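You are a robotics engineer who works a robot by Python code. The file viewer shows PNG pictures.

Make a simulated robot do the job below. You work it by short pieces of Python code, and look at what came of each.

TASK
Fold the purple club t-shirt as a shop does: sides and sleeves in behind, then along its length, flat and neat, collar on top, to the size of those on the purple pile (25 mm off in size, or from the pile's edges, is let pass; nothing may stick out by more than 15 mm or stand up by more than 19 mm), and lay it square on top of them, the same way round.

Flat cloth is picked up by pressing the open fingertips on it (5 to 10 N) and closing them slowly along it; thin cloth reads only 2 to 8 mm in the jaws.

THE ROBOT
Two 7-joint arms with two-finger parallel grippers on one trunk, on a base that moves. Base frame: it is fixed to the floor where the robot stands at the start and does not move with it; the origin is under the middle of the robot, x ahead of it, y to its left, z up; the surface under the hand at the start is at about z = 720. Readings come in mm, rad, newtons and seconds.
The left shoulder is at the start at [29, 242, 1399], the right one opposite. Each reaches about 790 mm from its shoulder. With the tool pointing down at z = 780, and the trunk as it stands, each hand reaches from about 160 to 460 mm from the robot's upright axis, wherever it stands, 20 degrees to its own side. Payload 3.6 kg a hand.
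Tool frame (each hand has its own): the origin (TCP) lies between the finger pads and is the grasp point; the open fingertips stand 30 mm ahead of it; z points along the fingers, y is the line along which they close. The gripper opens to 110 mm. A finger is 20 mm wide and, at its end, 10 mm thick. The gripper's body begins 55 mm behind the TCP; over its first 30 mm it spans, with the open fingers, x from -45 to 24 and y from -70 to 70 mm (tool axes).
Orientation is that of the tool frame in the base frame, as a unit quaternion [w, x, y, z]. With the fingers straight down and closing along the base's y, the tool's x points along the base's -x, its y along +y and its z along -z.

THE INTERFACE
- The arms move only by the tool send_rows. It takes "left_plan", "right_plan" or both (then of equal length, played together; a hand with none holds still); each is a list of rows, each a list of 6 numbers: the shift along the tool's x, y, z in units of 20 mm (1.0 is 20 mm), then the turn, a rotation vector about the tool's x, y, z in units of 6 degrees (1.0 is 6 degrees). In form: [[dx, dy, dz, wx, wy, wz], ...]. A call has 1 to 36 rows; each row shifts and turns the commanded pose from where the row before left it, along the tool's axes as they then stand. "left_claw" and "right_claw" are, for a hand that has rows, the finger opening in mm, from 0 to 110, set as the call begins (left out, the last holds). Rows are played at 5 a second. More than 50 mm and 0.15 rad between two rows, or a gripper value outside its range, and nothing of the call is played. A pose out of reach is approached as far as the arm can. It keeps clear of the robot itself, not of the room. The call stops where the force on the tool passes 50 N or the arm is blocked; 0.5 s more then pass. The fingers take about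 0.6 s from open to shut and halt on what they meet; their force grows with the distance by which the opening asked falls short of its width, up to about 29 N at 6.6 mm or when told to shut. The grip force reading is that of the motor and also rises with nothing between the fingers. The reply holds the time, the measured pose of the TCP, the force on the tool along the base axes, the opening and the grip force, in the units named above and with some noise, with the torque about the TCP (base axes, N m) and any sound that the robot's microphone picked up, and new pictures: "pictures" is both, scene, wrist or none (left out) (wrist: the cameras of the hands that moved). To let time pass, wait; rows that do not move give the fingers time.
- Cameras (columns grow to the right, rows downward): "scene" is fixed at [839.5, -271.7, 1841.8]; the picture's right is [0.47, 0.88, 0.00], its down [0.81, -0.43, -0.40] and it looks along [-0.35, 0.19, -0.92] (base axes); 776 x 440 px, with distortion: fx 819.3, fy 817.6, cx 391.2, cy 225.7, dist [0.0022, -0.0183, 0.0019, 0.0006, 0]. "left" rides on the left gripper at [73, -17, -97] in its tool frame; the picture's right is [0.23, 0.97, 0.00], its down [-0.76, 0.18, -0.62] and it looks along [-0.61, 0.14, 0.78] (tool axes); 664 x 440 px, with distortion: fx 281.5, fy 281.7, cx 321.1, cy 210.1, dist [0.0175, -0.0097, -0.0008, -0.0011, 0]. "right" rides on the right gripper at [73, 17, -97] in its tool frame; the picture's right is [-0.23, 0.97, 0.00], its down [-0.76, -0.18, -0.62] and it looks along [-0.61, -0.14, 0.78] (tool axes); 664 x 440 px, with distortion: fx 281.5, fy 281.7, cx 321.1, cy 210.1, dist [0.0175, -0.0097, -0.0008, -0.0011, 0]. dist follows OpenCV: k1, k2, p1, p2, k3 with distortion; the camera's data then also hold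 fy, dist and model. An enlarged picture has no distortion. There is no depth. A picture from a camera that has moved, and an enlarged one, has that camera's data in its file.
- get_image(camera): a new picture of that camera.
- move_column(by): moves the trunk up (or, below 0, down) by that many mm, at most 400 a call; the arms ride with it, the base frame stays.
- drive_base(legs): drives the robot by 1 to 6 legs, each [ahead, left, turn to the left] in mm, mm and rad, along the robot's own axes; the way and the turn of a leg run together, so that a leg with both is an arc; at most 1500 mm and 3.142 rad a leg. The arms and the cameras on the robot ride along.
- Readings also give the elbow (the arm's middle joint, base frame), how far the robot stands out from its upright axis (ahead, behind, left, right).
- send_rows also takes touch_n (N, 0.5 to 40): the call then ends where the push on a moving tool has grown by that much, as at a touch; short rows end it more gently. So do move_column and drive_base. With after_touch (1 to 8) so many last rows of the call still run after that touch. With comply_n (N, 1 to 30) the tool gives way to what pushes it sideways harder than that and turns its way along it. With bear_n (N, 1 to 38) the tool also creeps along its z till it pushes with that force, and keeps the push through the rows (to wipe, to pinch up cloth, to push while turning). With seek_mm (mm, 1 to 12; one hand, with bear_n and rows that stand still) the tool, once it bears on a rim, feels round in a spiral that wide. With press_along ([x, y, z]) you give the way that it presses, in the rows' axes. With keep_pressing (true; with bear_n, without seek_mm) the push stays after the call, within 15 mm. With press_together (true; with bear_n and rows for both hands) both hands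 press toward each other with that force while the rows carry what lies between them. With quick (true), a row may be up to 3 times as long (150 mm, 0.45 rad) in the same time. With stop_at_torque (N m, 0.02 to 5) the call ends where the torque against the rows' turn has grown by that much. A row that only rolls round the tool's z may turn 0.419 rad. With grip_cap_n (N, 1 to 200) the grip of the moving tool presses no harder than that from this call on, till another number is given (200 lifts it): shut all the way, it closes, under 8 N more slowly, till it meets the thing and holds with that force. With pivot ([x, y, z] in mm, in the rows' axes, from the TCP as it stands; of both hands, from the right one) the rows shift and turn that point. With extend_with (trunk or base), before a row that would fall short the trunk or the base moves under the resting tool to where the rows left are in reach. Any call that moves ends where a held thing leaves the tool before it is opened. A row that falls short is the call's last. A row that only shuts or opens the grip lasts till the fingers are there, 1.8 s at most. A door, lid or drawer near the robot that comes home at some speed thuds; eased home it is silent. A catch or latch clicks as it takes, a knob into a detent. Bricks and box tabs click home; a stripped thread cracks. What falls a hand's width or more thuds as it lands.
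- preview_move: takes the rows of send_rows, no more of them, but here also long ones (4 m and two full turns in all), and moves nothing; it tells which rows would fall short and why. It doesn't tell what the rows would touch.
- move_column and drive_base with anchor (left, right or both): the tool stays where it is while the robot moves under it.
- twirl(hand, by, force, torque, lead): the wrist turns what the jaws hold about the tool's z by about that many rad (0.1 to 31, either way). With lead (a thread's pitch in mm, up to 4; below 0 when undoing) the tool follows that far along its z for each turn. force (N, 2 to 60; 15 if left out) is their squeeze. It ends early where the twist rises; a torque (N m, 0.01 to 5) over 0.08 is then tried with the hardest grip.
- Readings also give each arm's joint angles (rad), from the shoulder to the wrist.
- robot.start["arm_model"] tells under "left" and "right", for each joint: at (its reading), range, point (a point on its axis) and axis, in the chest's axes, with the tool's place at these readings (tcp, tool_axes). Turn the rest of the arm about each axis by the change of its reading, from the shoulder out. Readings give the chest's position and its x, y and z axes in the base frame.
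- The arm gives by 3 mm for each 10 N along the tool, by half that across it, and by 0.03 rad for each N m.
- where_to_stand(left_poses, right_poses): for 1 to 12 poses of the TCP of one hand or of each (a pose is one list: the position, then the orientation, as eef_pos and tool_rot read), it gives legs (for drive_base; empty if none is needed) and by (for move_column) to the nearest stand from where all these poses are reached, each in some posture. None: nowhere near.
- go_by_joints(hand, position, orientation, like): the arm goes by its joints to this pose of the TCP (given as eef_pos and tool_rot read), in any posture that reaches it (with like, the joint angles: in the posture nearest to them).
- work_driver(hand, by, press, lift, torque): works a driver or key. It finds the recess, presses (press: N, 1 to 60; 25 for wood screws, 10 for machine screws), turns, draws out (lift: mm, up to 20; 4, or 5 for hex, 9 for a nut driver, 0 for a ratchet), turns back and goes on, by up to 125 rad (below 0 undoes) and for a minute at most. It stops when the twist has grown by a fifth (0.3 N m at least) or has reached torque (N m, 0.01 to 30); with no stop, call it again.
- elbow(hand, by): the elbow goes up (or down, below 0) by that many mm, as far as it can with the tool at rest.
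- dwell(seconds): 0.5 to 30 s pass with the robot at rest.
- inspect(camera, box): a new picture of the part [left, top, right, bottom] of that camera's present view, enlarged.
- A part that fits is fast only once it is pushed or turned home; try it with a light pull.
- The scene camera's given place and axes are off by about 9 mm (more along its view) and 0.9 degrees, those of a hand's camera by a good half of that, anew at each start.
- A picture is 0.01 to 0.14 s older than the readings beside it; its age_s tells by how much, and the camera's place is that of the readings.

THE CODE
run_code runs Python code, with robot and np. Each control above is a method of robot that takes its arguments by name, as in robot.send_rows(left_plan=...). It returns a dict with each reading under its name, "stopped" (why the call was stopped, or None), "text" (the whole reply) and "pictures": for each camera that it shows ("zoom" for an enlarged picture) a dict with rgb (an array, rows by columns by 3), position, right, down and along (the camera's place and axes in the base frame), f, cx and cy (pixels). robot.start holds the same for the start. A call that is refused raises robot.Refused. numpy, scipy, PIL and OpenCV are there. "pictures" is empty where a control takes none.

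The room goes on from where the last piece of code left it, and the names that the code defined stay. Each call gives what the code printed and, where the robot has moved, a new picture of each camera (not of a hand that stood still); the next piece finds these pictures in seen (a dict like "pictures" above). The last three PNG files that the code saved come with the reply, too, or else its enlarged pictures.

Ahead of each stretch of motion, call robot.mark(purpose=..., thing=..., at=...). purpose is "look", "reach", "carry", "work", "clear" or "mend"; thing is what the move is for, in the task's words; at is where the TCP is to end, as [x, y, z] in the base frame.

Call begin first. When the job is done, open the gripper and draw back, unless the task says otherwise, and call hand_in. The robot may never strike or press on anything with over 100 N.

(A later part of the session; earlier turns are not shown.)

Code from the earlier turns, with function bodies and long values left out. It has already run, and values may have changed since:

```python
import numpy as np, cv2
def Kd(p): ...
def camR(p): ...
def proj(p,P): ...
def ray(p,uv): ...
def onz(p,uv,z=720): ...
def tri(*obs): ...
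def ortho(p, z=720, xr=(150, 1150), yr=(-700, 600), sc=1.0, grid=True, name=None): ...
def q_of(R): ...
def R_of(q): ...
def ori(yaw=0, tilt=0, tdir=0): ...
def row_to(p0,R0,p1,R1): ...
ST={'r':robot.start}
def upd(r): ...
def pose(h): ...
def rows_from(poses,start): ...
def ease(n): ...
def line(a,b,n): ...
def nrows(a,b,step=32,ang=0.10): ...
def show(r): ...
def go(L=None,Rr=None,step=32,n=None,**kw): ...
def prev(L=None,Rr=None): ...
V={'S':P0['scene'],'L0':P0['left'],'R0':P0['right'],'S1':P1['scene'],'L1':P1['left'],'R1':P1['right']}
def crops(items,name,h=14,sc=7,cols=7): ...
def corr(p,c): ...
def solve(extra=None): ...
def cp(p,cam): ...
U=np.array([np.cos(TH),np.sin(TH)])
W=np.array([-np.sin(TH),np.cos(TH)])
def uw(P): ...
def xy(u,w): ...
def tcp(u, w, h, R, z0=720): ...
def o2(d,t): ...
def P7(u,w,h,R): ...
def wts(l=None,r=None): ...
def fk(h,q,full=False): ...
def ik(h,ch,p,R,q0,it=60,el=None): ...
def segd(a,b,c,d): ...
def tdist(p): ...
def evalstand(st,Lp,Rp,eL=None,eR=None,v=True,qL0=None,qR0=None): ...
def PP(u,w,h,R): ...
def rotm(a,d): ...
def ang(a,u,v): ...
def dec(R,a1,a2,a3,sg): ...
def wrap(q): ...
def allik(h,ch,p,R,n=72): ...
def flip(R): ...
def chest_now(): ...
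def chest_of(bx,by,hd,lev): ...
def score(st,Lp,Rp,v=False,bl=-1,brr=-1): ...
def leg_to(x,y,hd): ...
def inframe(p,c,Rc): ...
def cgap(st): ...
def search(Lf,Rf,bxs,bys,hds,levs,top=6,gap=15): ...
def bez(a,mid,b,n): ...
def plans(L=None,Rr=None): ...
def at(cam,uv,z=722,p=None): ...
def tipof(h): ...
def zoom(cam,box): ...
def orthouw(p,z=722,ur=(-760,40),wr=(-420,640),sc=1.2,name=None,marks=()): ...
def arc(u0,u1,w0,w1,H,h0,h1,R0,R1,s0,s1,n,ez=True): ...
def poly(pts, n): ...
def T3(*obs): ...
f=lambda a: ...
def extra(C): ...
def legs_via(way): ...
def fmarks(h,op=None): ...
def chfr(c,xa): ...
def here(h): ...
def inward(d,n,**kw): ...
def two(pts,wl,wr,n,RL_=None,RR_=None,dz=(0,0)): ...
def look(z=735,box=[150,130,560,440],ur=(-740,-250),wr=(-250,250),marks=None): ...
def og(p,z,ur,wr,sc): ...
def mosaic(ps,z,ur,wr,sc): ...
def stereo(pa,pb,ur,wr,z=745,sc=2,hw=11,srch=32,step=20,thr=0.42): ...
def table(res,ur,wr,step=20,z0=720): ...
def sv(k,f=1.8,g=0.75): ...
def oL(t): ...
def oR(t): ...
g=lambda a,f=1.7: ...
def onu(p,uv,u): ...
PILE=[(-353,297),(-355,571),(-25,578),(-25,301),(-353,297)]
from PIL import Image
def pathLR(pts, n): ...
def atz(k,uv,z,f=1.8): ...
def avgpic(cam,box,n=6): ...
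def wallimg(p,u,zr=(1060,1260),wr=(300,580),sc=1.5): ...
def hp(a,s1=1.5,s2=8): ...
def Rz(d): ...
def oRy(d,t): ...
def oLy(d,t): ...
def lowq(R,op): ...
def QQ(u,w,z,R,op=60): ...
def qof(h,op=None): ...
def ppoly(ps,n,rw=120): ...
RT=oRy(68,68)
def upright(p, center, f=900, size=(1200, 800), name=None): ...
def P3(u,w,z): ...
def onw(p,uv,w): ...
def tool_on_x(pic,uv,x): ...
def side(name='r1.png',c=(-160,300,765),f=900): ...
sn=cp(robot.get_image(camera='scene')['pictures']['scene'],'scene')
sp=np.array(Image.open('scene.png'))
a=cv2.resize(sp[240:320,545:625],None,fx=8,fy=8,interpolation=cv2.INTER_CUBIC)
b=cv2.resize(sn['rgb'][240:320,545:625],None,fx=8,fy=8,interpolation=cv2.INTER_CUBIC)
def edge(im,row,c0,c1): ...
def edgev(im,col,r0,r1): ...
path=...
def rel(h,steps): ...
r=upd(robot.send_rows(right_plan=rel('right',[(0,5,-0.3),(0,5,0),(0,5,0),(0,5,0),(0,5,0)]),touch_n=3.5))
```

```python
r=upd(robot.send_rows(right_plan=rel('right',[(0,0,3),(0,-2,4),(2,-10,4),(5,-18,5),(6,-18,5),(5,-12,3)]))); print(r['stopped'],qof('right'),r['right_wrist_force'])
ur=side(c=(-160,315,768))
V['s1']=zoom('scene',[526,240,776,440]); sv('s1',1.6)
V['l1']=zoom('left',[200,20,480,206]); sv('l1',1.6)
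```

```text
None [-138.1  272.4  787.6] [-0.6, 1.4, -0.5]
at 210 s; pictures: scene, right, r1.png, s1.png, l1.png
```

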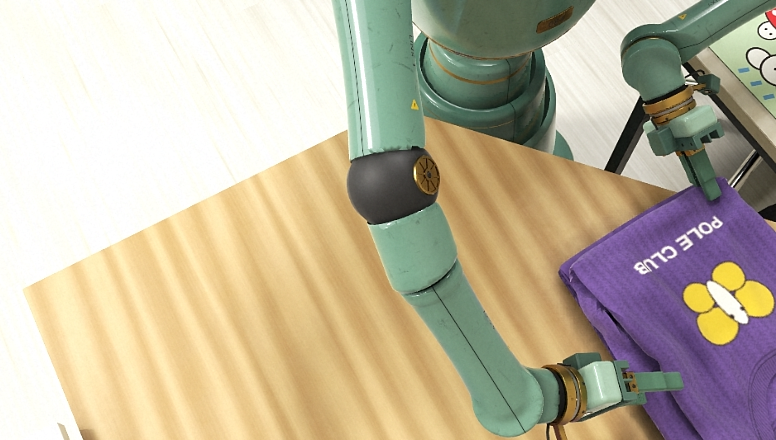

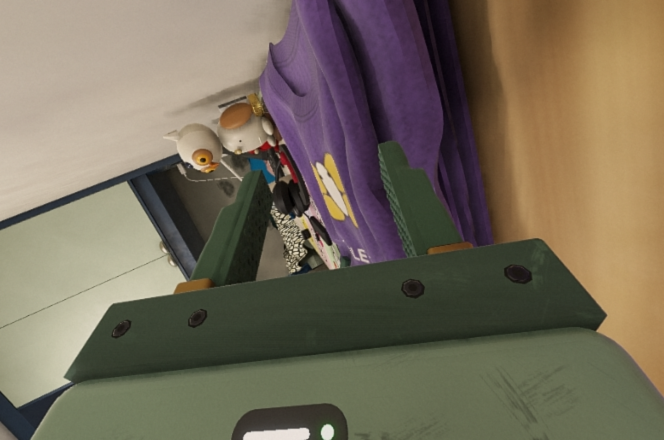

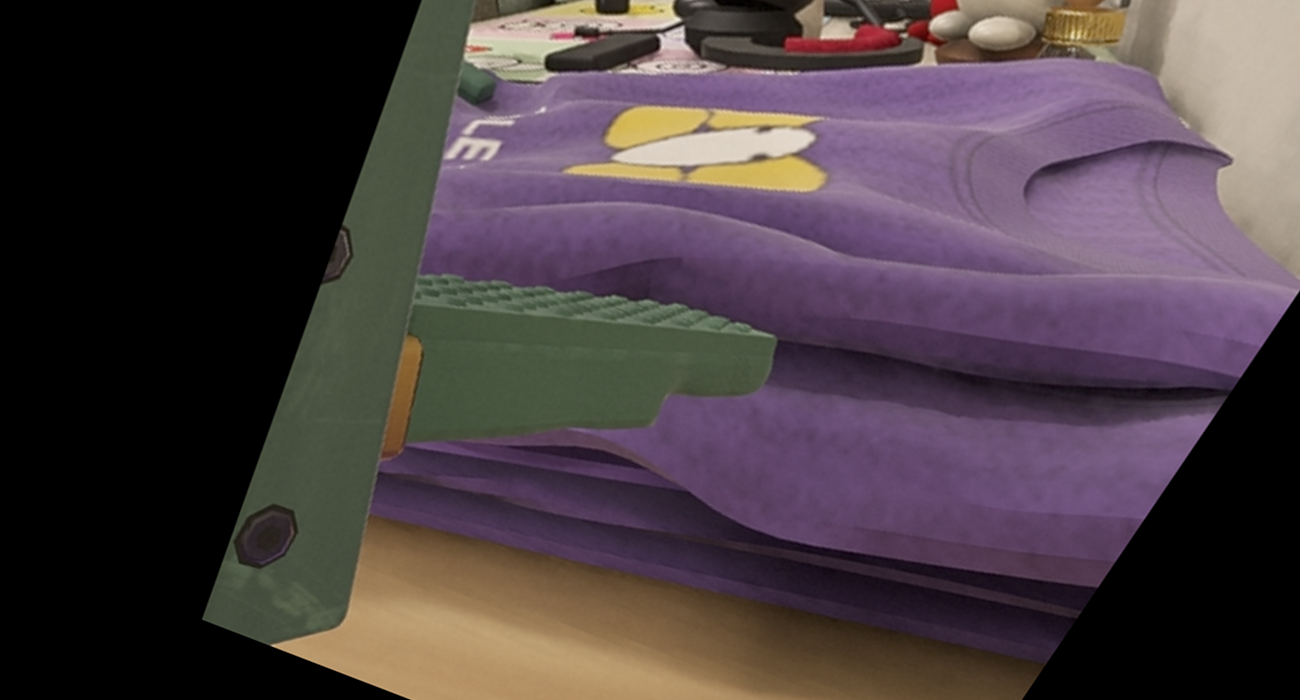

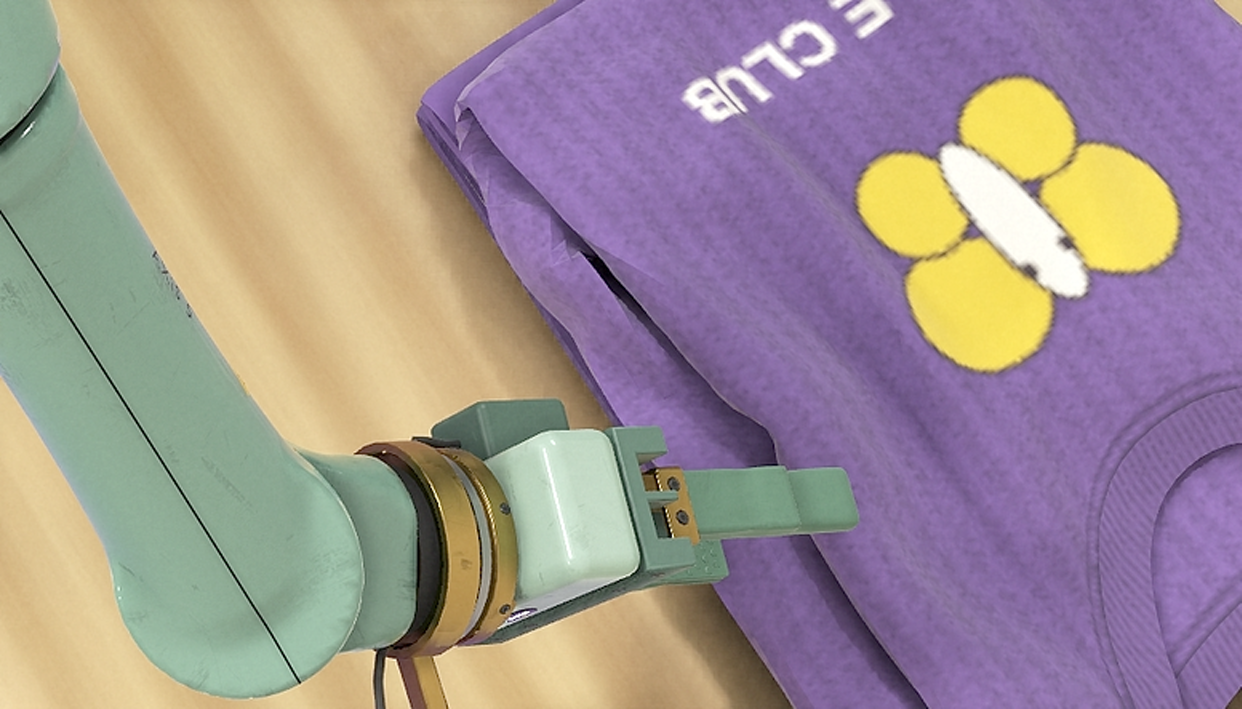

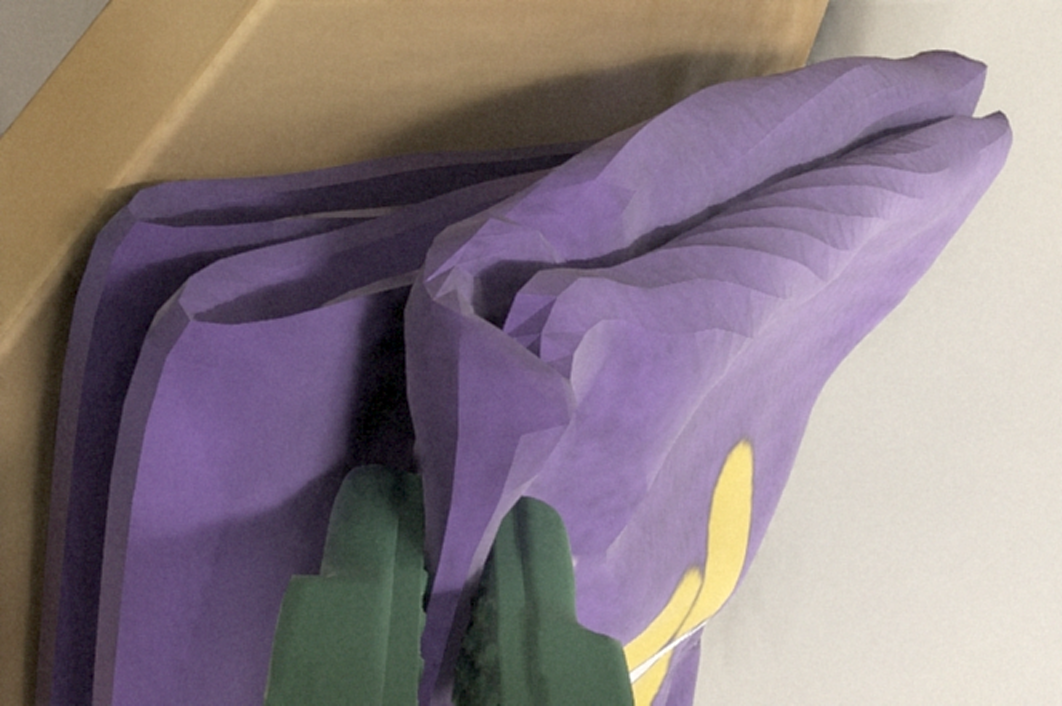

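```python
S=V['s1']; f=1.6
def t2(a,b): 
    X,e=tri((S,np.array(a,float)/f),(ur,np.array(b,float))); return np.r_[uw(X),X[2]].round(1).tolist(),[np.round(x,1).tolist() for x in e]
print('body near end',t2((946,146),(613,157)))
print('body far end',t2((1084,294),(815,140)))
print('eye R',t2((1030,270),(765,157)),'eye L',t2((1066,241),(768,129)))
print('neck front low',t2((1185,470),(1025,190)))
for w in (335,345,355): print('ridge',w,[onw(ur,p,w) for p in [(440,210),(620,203),(720,220),(850,258)]])
print('right crease top',[onw(ur,p,310) for p in [(1000,275),(1150,277),(1290,285)]])
print('left crease top',[onw(ur,p,570) for p in [(560,78),(800,72),(950,62),(1100,59),(1155,72)]])
print('collar tip',[onw(ur,(1230,160),w) for w in (490,500,510)])
orthouw(S,z=765,ur=(-380,0),wr=(240,500),sc=2.4,name='o.png',marks=[PILE]);
```

```text
body near end ([-219.8, 452.9, 773.6], [[5.9, 3.9], [-11.2, 0.9]])
body far end ([-146.0, 453.2, 785.2], [[4.9, 5.1], [-11.8, -0.4]])
eye R ([-162.7, 444.9, 780.1], [[6.5, 6.1], [-14.9, -0.1]]) eye L ([-164.7, 460.7, 786.1], [[6.3, 6.0], [-14.0, -0.1]])
neck front low ([-76.2, 445.7, 775.9], [[2.8, 4.9], [-10.4, -1.6]])
ridge 335 [[-221.1, 335.0, 789.1], [-173.3, 335.0, 795.2], [-149.2, 335.0, 793.3], [-119.3, 335.0, 787.2]]
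ridge 345 [[-226.9, 345.0, 785.6], [-176.7, 345.0, 791.9], [-151.3, 345.0, 789.9], [-119.9, 345.0, 783.6]]
ridge 355 [[-232.7, 355.0, 782.0], [-180.0, 355.0, 788.7], [-153.5, 355.0, 786.6], [-120.4, 355.0, 779.9]]
right crease top [[-90.1, 310.0, 796.0], [-65.2, 310.0, 798.4], [-43.5, 310.0, 799.4]]
left crease top [[-282.7, 570.0, 780.4], [-164.0, 570.0, 788.8], [-99.0, 570.0, 796.0], [-39.3, 570.0, 799.8], [-17.4, 570.0, 795.6]]
collar tip [[-4.7, 490.0, 779.4], [-1.7, 500.0, 777.2], [1.2, 510.0, 774.9]]
at 210 s; pictures: o.png
```

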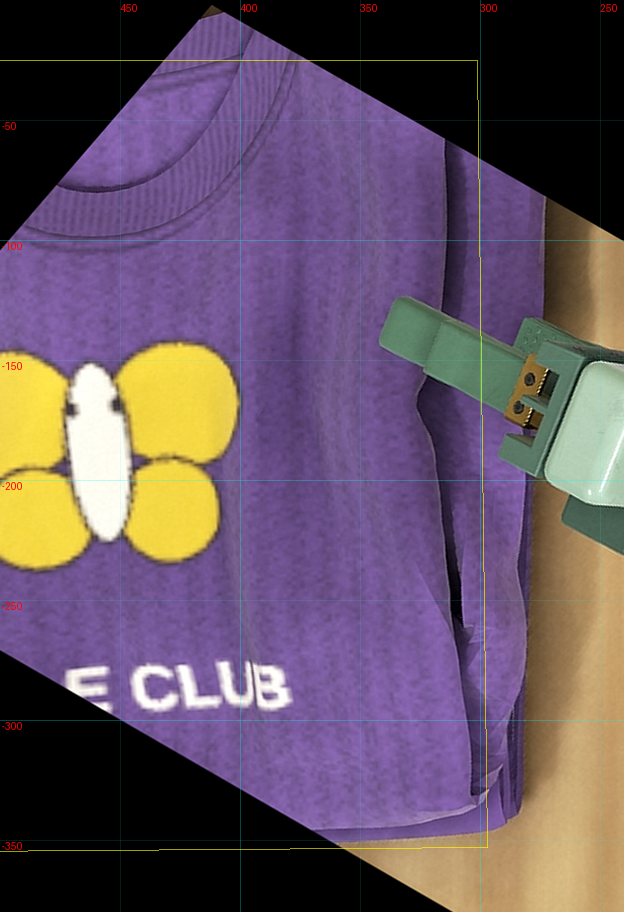

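```python
for d in (40,45,50,55,60):
  for u in (-100,-50):
    R_=oRy(d,68); seq=[QQ(u,275,780,R_),QQ(u,303,766,R_),QQ(u,332,764,R_)]
    print(d,u,robot.preview_move(right_plan=rows_from(seq,pose('right')))['text'][:150])
show(ST['r'])
```

```text
40 -100 every row is in reach
40 -50 every row is in reach
45 -100 every row is in reach
45 -50 every row is in reach
50 -100 every row is in reach
50 -50 right hand would fall short: row 1, 2, 3 (row 1: the arm is stretched; short by 8.0 mm and 0.017 rad; the last pose is in reach with the trunk moved b
55 -100 every row is in reach
55 -50 right hand would fall short: row 1, 2, 3 (row 1: joint 7 at its end (1 is at the shoulder); short by 30.0 mm and 0.07 rad; the last pose is in reach w
60 -100 every row is in reach
60 -50 right hand would fall short: row 1, 2, 3 (row 1: joint 3, 7 at its end (1 is at the shoulder); short by 43.0 mm and 0.07 rad; the last pose is in reac
t 210.5 stopped: None
left [562.  351.  788.5] z [ 0.87  0.04 -0.5 ] y [0.5  0.02 0.87] F [0.1, 0.5, 0.8] open 6.7 grip 23.4 elbow [366.1, 618.9, 966.1] q [0.792, 0.511, -1.705, 1.918, 0.084, -1.768, 0.724]
right [779.9  83.6 836.1] z [ 0.31  0.87 -0.38] y [-0.13 -0.36 -0.92] F [-0.6, 1.4, -0.5] open 60.2 grip 0.1 elbow [505.9, -112.9, 1101.0] q [1.442, 0.489, -2.314, 0.812, -2.243, -1.018, 2.714]
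base [145.3, 238.0, 0.057] chest [196.6, 239.6, 1197.7] [0.9889, 0.0545, -0.1383] travel [-311.0, 452.0] out [670.0, 320.0, 430.0, 440.0]
["right joints allow a turn about the tool's z of: [0.349, -5.934]"]
at 210 s; pictures: scene
```

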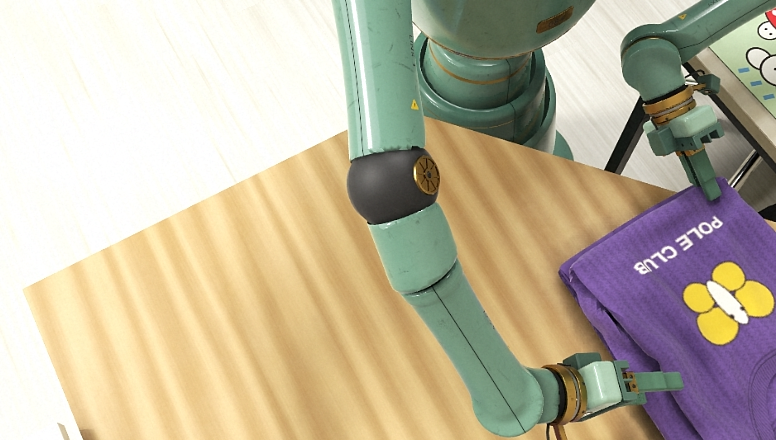

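```python
RT2=oRy(48,68)
path=ppoly([pose('right'),QQ(-90,272,782,RT2),QQ(-72,288,772,RT2),QQ(-70,300,768,RT2)],8)
pv=robot.preview_move(right_plan=rows_from(path+[QQ(-70,330,764,RT2)],pose('right')))['text']; print(pv)
if pv.startswith('every'):
    robot.mark(purpose='mend',thing='right side of the purple club t-shirt, which sticks out',at=[float(x) for x in QQ(-70,326,764,RT2)[0]])
    r=upd(robot.send_rows(right_plan=rows_from(path,pose('right')))); print(qof('right'),r['right_wrist_force'])
    r=upd(robot.send_rows(right_plan=rel('right',[(0,0,-1.0)]*9),touch_n=1.5)); print(r['stopped'],qof('right'),r['right_wrist_force'])
ur=side(c=(-70,305,770))
V['s1']=zoom('scene',[526,240,776,440]); sv('s1',1.6)
```

```text
every row is in reach
[-70.2 300.3 767.9] [-0.8, 1.0, -0.4]
stopped in row 7 (right hand): the force on the tool changed by as much as was asked; the commanded pose now lies on the row's line, as far along as the tool got [-70.3 301.  763.6] [-1.0, 0.5, 0.4]
at 214 s; pictures: scene, right, r1.png, s1.png
```

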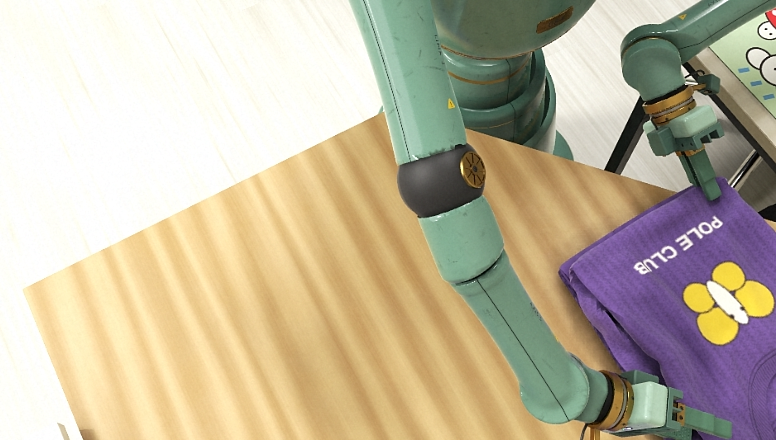

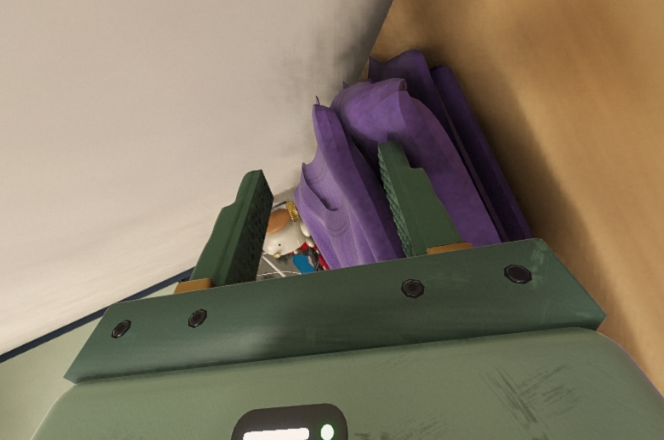

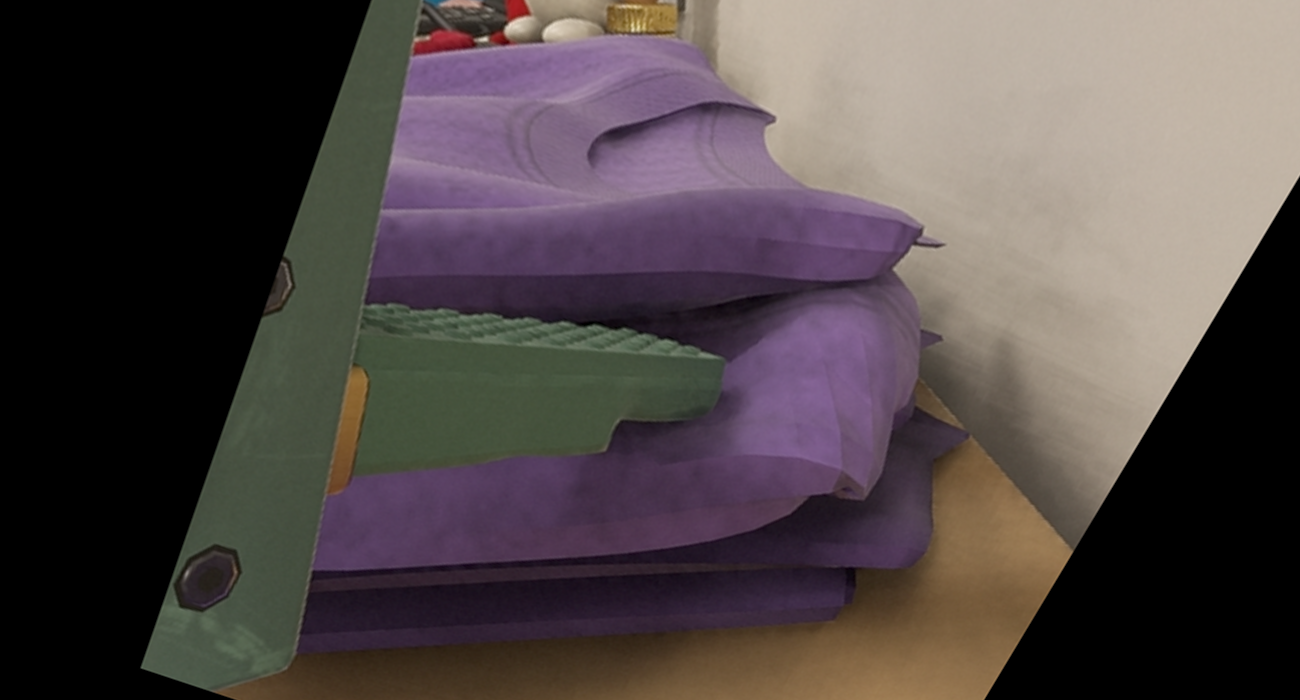

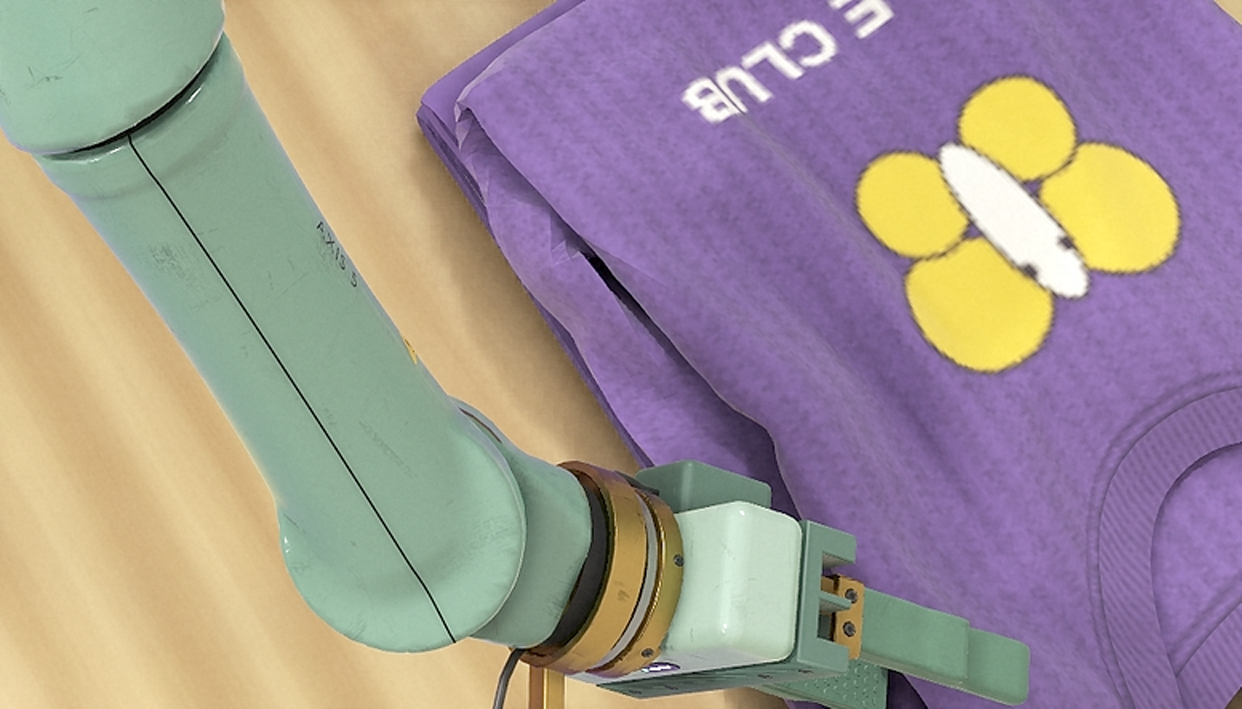

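```python
zr=avgpic('right',[300,40,470,153],3); uc=upright(zr,P3(-40,305,768),f=2000,size=(1200,900),name='r1.png')
print(uw(zr['position']),zr['position'][2])
for nm,pts,w in [('collar top',[(500,207),(700,190),(800,188),(900,210),(922,230)],315),('collar bottom',[(600,322),(750,298),(880,278)],312),('hump',[(880,280),(915,310),(918,380)],315),('hem corner',[(865,497),(850,480),(810,497),(700,540),(450,567)],280),('pile far corner',[(925,550),(905,566),(935,458),(968,437)],303)]:
    print(nm,[onw(ur,p,w) for p in pts])
```

```text
[-86.20635765 166.64350103] 832.576303522671
collar top [[-94.0, 315.0, 792.9], [-60.3, 315.0, 794.8], [-42.9, 315.0, 794.6], [-24.5, 315.0, 790.2], [-20.0, 315.0, 786.4]]
collar bottom [[-78.0, 312.0, 772.7], [-51.4, 312.0, 776.0], [-28.0, 312.0, 778.7]]
hump [[-26.8, 315.0, 777.2], [-19.4, 315.0, 771.0], [-17.0, 315.0, 756.4]]
hem corner [[-39.3, 280.0, 754.5], [-42.0, 280.0, 757.8], [-48.1, 280.0, 755.2], [-65.1, 280.0, 748.7], [-103.3, 280.0, 747.0]]
pile far corner [[-16.5, 303.0, 725.5], [-20.1, 303.0, 722.0], [-17.2, 303.0, 746.3], [-11.5, 303.0, 750.3]]
at 214 s; pictures: r1.png
```

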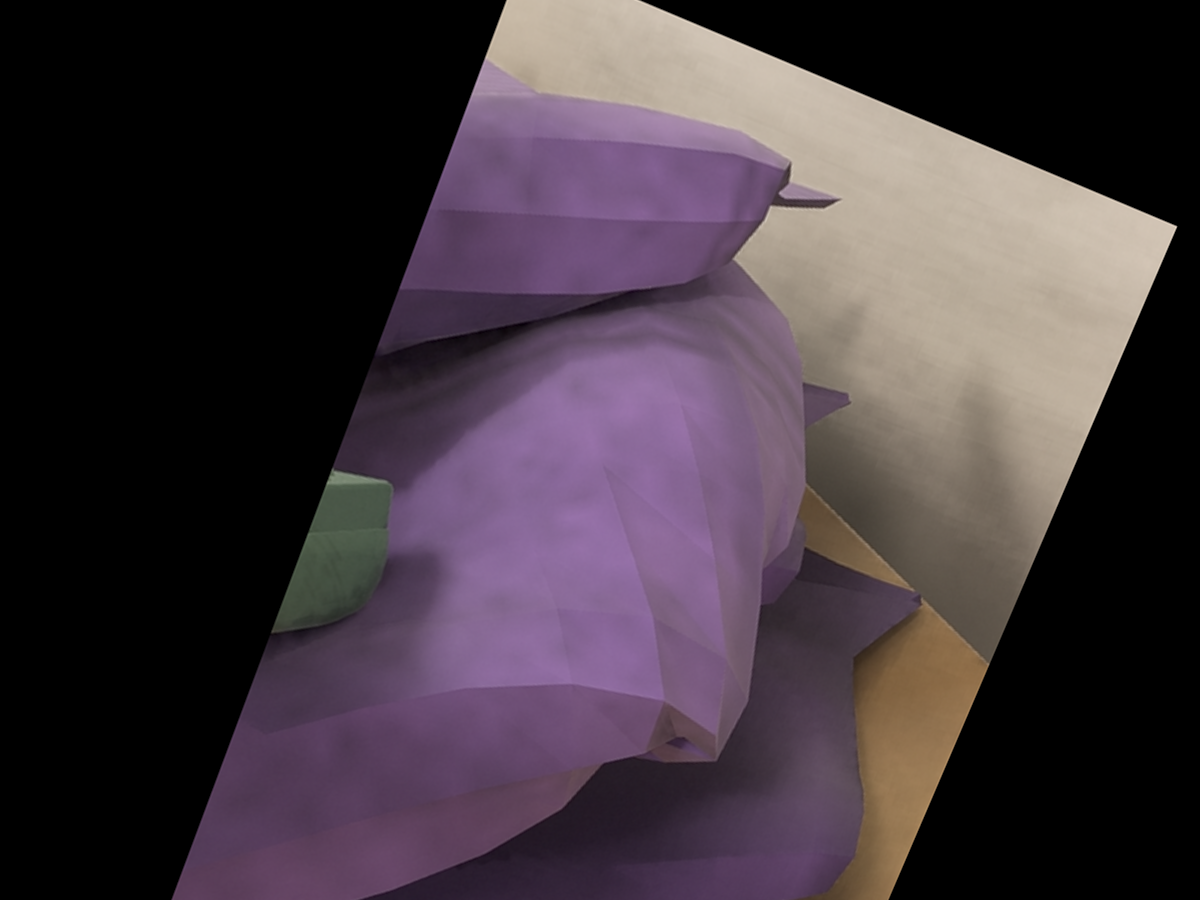

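```python
for y1,y2 in ((45,35),(42,30),(40,25)):
    Ra=oRy(y1,68); Rb=oRy(y2,68)
    A=[pose('right'),QQ(-73,297,769,RT2),QQ(-88,256,766,Ra),QQ(-98,254,737,Ra),QQ(-92,282,735,Ra)]
    B=[QQ(-85,285,758,Ra),QQ(-72,300,761,Ra),QQ(-12,302,762,Rb)]
    print(y1,y2,robot.preview_move(right_plan=rows_from(A[1:]+B,pose('right')))['text'][:250])
    p,R=B[-1]
    for nm,q in {'up tip':(10,-40,30),'cam':(95,17,-80),'body':(24,-70,-55),'bodylow':(24,70,-55)}.items():
        X=p+R@np.array(q); print('  ',nm,uw(X).round(0),X[2].round(0),end='')
    print()
```

```text
45 35 right hand would fall short: row 7 (row 7: the arm is stretched; short by 21.0 mm and 0.07 rad; the last pose is in reach with the trunk moved by -100.0 mm; with extend_with the robot looks for a place from which the rows are in reach)
   up tip [ 18. 311.] 836.0   cam [-34. 171.] 825.0   body [-29. 261.] 896.0   bodylow [-72. 231.] 766.0
42 30 right hand would fall short: row 7 (row 7: the arm is stretched; short by 9.0 mm and 0.035 rad; the last pose is in reach with the trunk moved by -100.0 mm; with extend_with the robot looks for a place from which the rows are in reach)
   up tip [ 19. 308.] 836.0   cam [-45. 173.] 825.0   body [-33. 262.] 896.0   bodylow [-78. 236.] 766.0
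40 25 every row is in reach
   up tip [ 19. 306.] 836.0   cam [-56. 176.] 825.0   body [-36. 264.] 896.0   bodylow [-83. 242.] 766.0
at 214 s; pictures: scene
```

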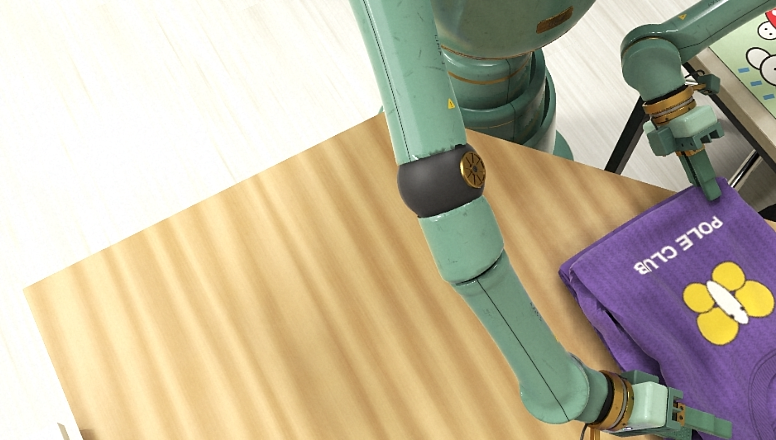

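```python
Ra=oRy(46,68); Rb=oRy(35,68)
A=ppoly([pose('right'),QQ(-73,297,769,RT2),QQ(-88,256,766,Ra),QQ(-99,252,738,Ra),QQ(-96,268,734,Ra),QQ(-92,281,735,Ra),QQ(-88,284,756,Ra)],16)
Bp=[QQ(-78,297,761,Ra),QQ(-22,301,762,Rb)]
pv=robot.preview_move(right_plan=rows_from(A+Bp,pose('right')))['text']; print(pv)
robot.mark(purpose='mend',thing='turned-under hem corner of the purple club t-shirt',at=[float(x) for x in Bp[-1][0]])
r=upd(robot.send_rows(right_plan=rows_from(A,pose('right')))); print(r['stopped'],qof('right'),r['right_wrist_force'])
ur=side(c=(-65,305,770),f=1100)
```

```text
right hand would fall short: row 18 (row 18: the arm is stretched; short by 7.0 mm and 0.017 rad; the last pose is in reach with the trunk moved by -100.0 mm; with extend_with the robot looks for a place from which the rows are in reach)
None [-87.3 284.2 754.9] [-0.7, 0.8, -0.2]
at 218 s; pictures: scene, right, r1.png
```

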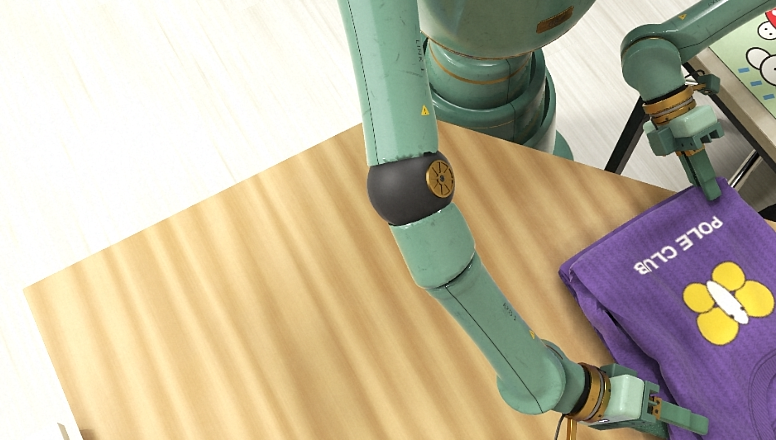

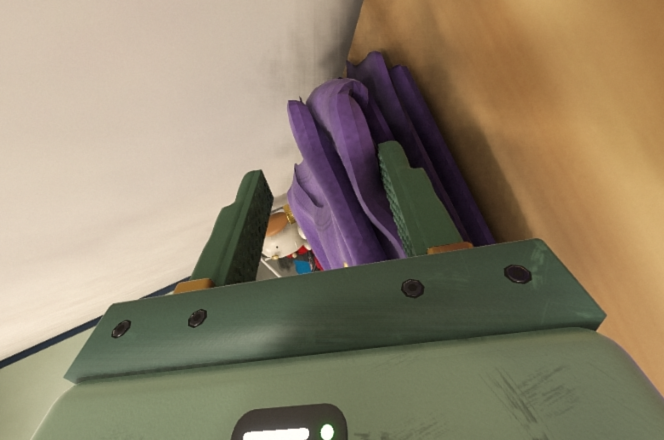

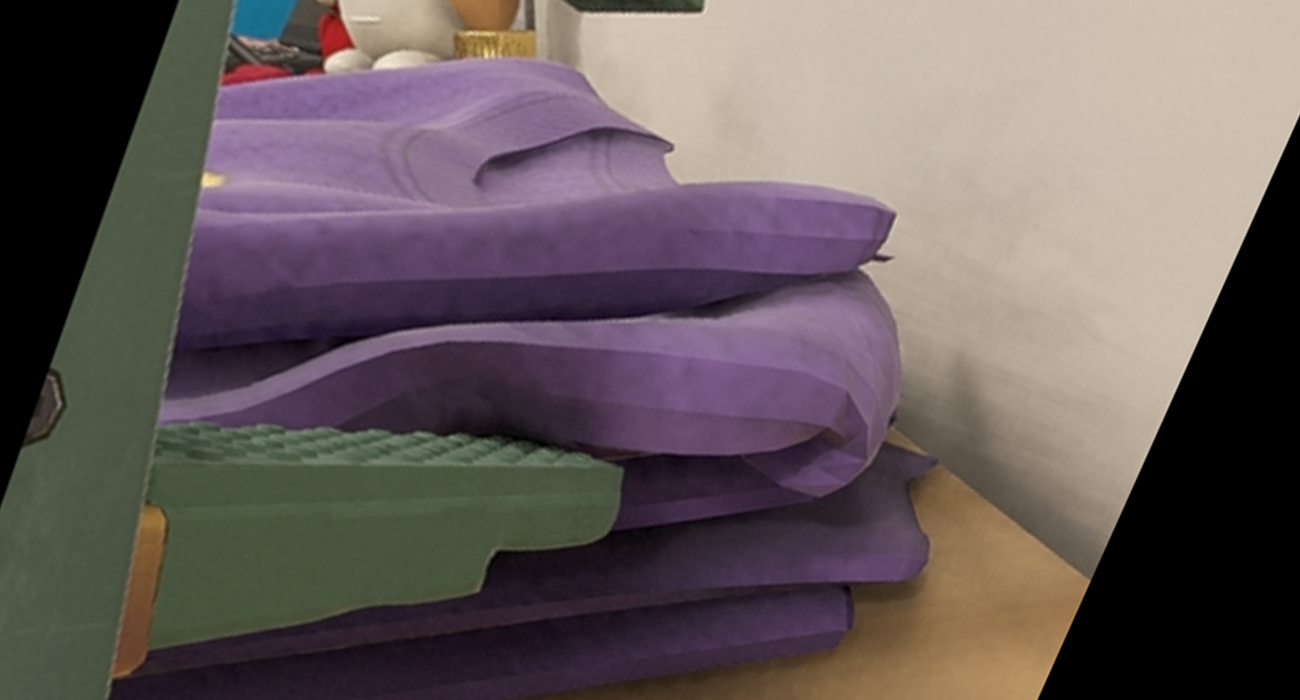

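```python
zr=avgpic('right',[290,45,470,215],4); zr['rgb']=np.clip(zr['rgb']*1.6,0,255); uc=upright(zr,P3(-62,300,760),f=2300,size=(1300,900),name='r1.png')
print(uw(zr['position']),zr['position'][2])
for w in (290,300,310): print(w,[onw(ur,p,w) for p in [(820,497),(615,530),(745,458),(850,440),(915,578),(400,618)]])
```

```text
[-108.85975455  150.34288245] 823.7876654813299
290 [[-42.2, 290.0, 749.0], [-74.6, 290.0, 748.0], [-54.7, 290.0, 757.0], [-37.7, 290.0, 758.0], [-24.6, 290.0, 732.2], [-105.9, 290.0, 738.7]]
300 [[-37.4, 300.0, 743.7], [-72.1, 300.0, 742.6], [-50.8, 300.0, 752.3], [-32.7, 300.0, 753.2], [-18.6, 300.0, 725.6], [-105.7, 300.0, 732.6]]
310 [[-32.7, 310.0, 738.3], [-69.6, 310.0, 737.2], [-46.9, 310.0, 747.5], [-27.6, 310.0, 748.5], [-12.5, 310.0, 719.1], [-105.5, 310.0, 726.5]]
at 218 s; pictures: r1.png
```

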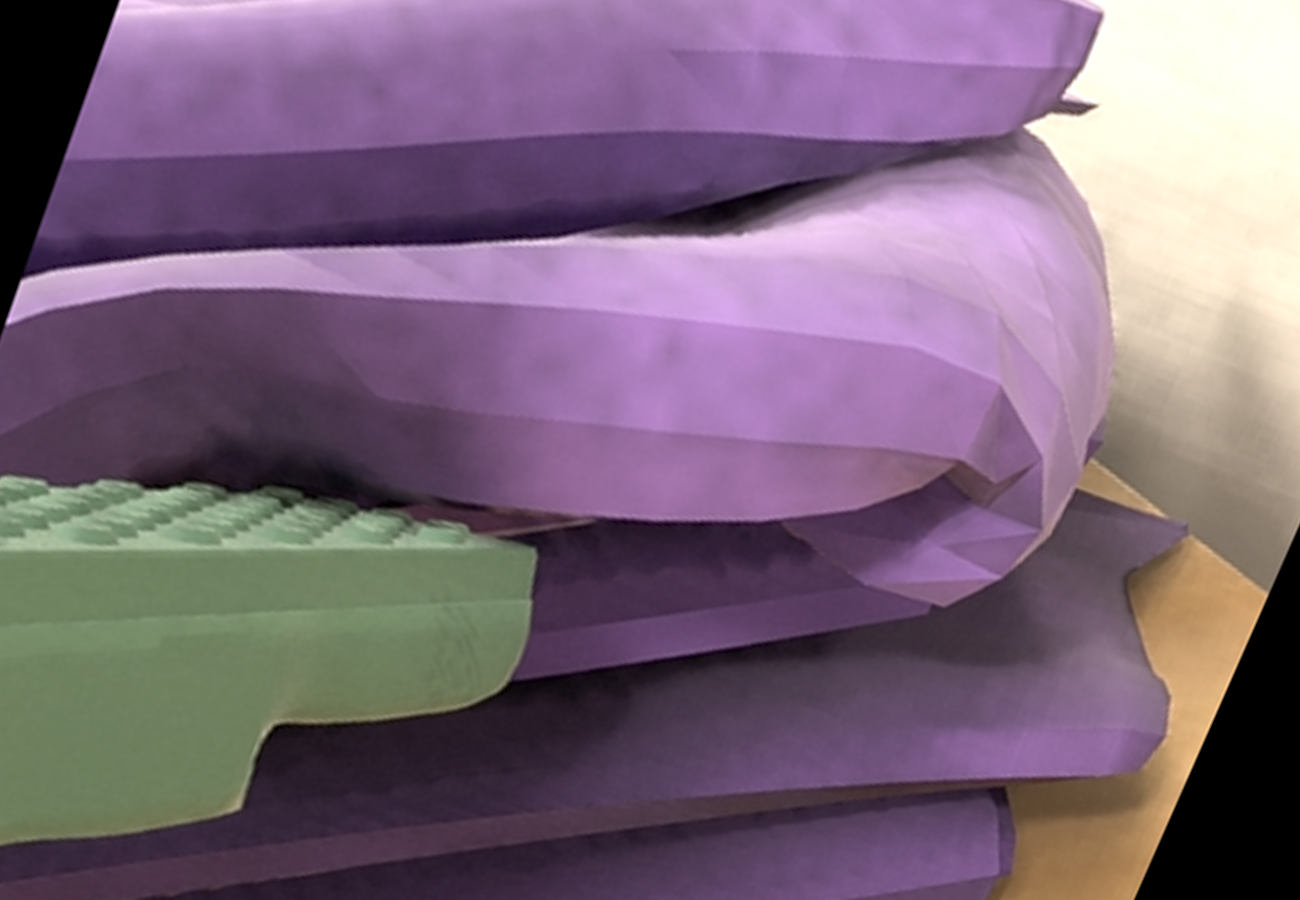

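```python
Rb=oRy(31,68)
B=ppoly([pose('right'),QQ(-82,290,760,oRy(45,68)),QQ(-65,299,761,oRy(41,68)),QQ(-21,301,762,Rb)],8)
pv=robot.preview_move(right_plan=rows_from(B,pose('right')))['text']; print(pv)
if pv.startswith('every'):
    r=upd(robot.send_rows(right_plan=rows_from(B,pose('right')),touch_n=3)); print(r['stopped'],qof('right'),r['right_wrist_force'])
ur=side(c=(-35,305,770),f=1000)
```

```text
every row is in reach
None [-21.  300.2 762.6] [-0.8, 0.5, 0.2]
at 221 s; pictures: scene, right, r1.png
```

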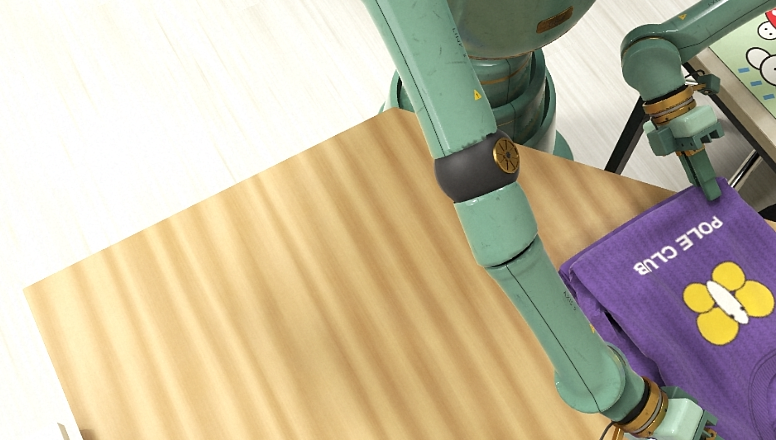

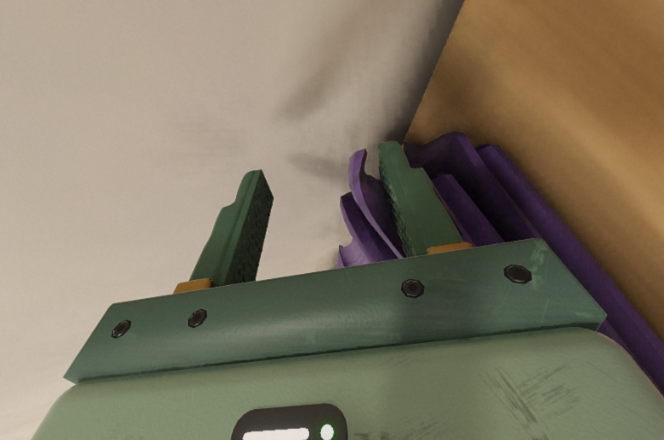

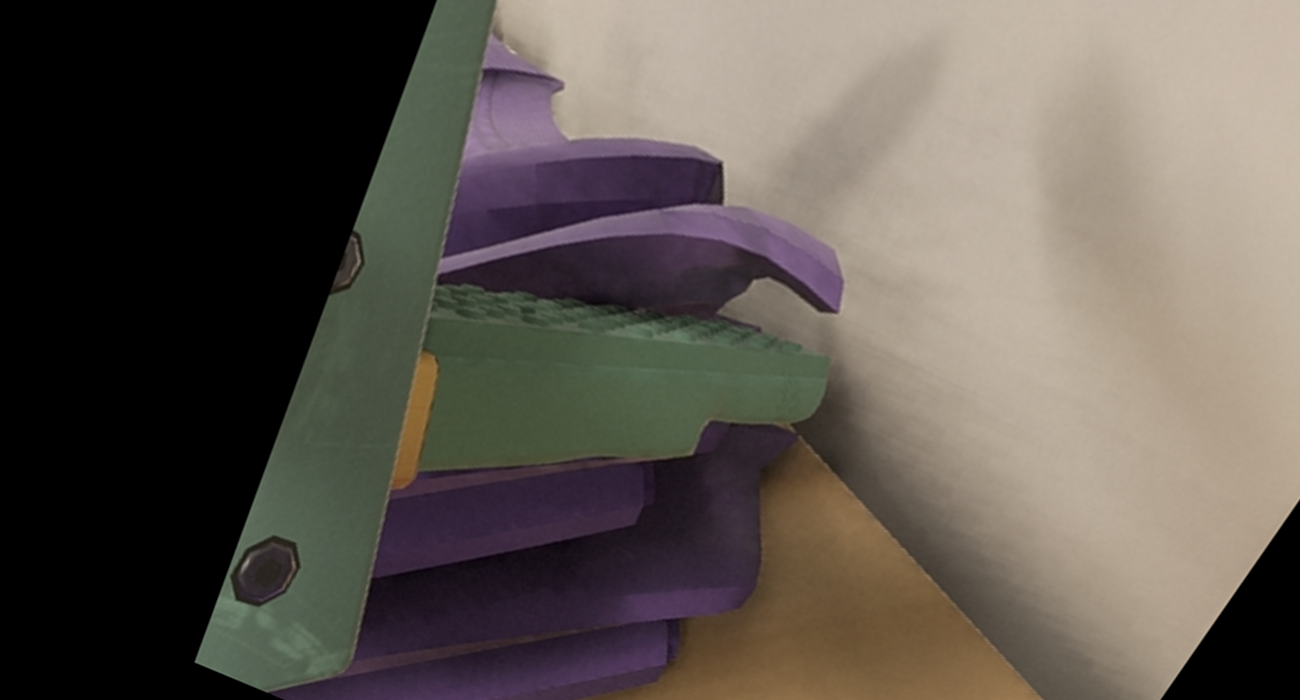

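```python
E=ppoly([pose('right'),QQ(-24,285,758,oRy(32,68)),QQ(-32,256,756,oRy(36,68)),QQ(-50,248,772,oRy(44,68)),QQ(-66,275,776,RT2)],12)
pv=robot.preview_move(right_plan=rows_from(E,pose('right')))['text']; print(pv)
if pv.startswith('every'):
    robot.mark(purpose='mend',thing='right side of the purple club t-shirt, which sticks out',at=[float(x) for x in QQ(-66,326,764,RT2)[0]])
    r=upd(robot.send_rows(right_plan=rows_from(E,pose('right')))); print(r['stopped'],qof('right'),r['right_wrist_force'])
ur=side(c=(-55,305,770),f=1100)
V['s1']=zoom('scene',[526,240,776,440]); sv('s1',1.6)
```

```text
right hand would fall short: row 5 (row 5: the arm is stretched; short by 13.0 mm and 0.017 rad; another posture of the arm reaches the last pose; with extend_with the robot looks for a place from which the rows are in reach)
at 221 s; pictures: scene, r1.png, s1.png
```

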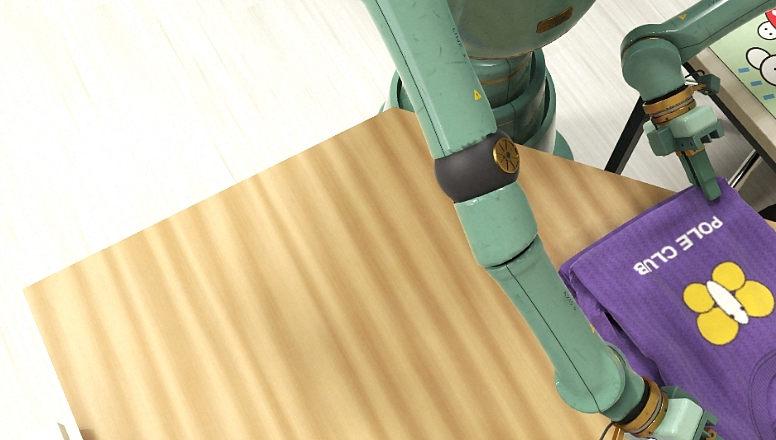

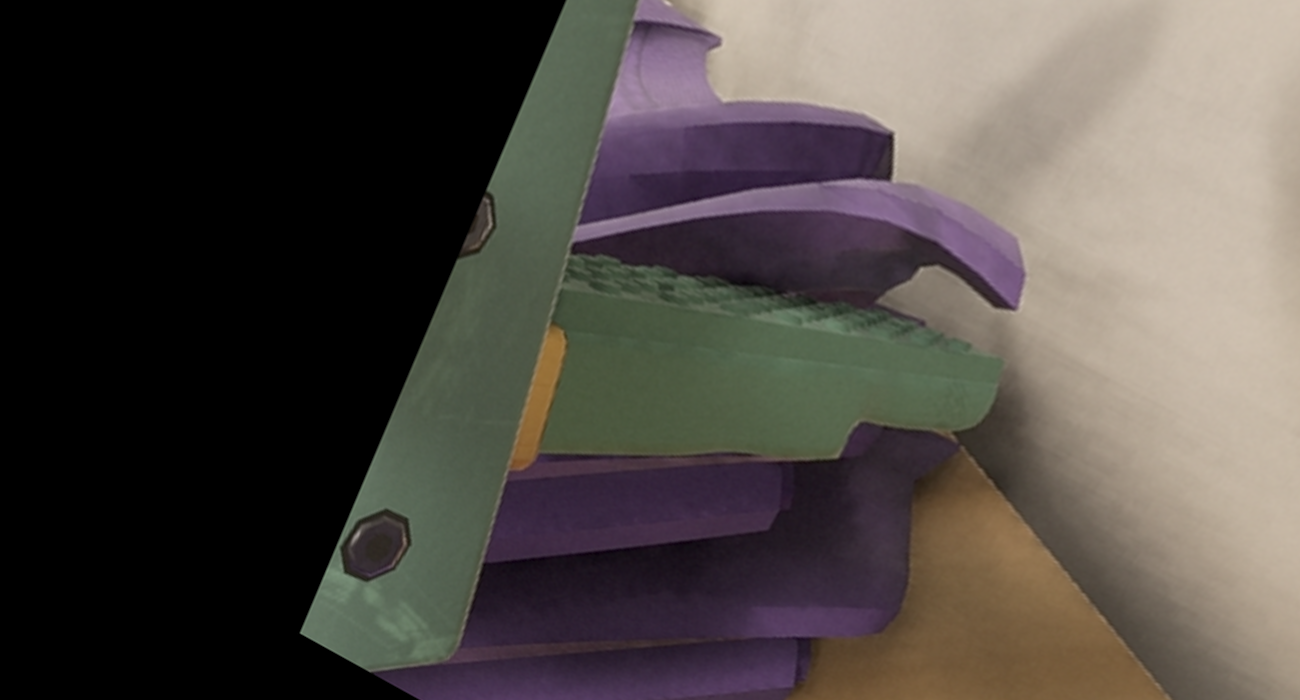

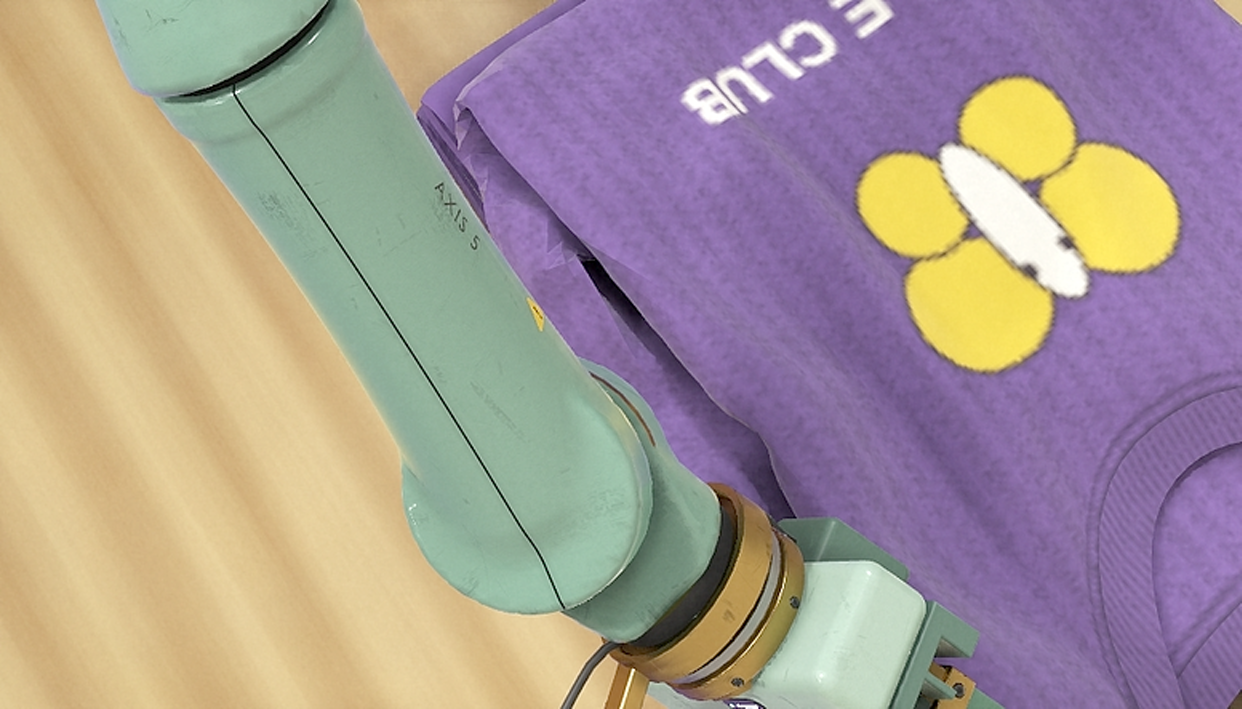

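```python
E=ppoly([pose('right'),QQ(-26,285,759,oRy(30,68)),QQ(-40,256,758,oRy(31,68)),QQ(-60,248,773,oRy(40,68)),QQ(-68,275,776,RT2)],12)
pv=robot.preview_move(right_plan=rows_from(E,pose('right')))['text']; print(pv)
if pv.startswith('every'):
    robot.mark(purpose='mend',thing='right side of the purple club t-shirt, which sticks out',at=[float(x) for x in QQ(-66,326,764,RT2)[0]])
    r=upd(robot.send_rows(right_plan=rows_from(E,pose('right')))); print(r['stopped'],qof('right'),r['right_wrist_force'])
ur=side(c=(-55,305,770),f=1100)
V['s1']=zoom('scene',[526,240,776,440]); sv('s1',1.6)
```

```text
every row is in reach
None [-68.2 275.1 775.7] [-1.0, 0.9, -0.2]
at 224 s; pictures: scene, right, r1.png, s1.png
```

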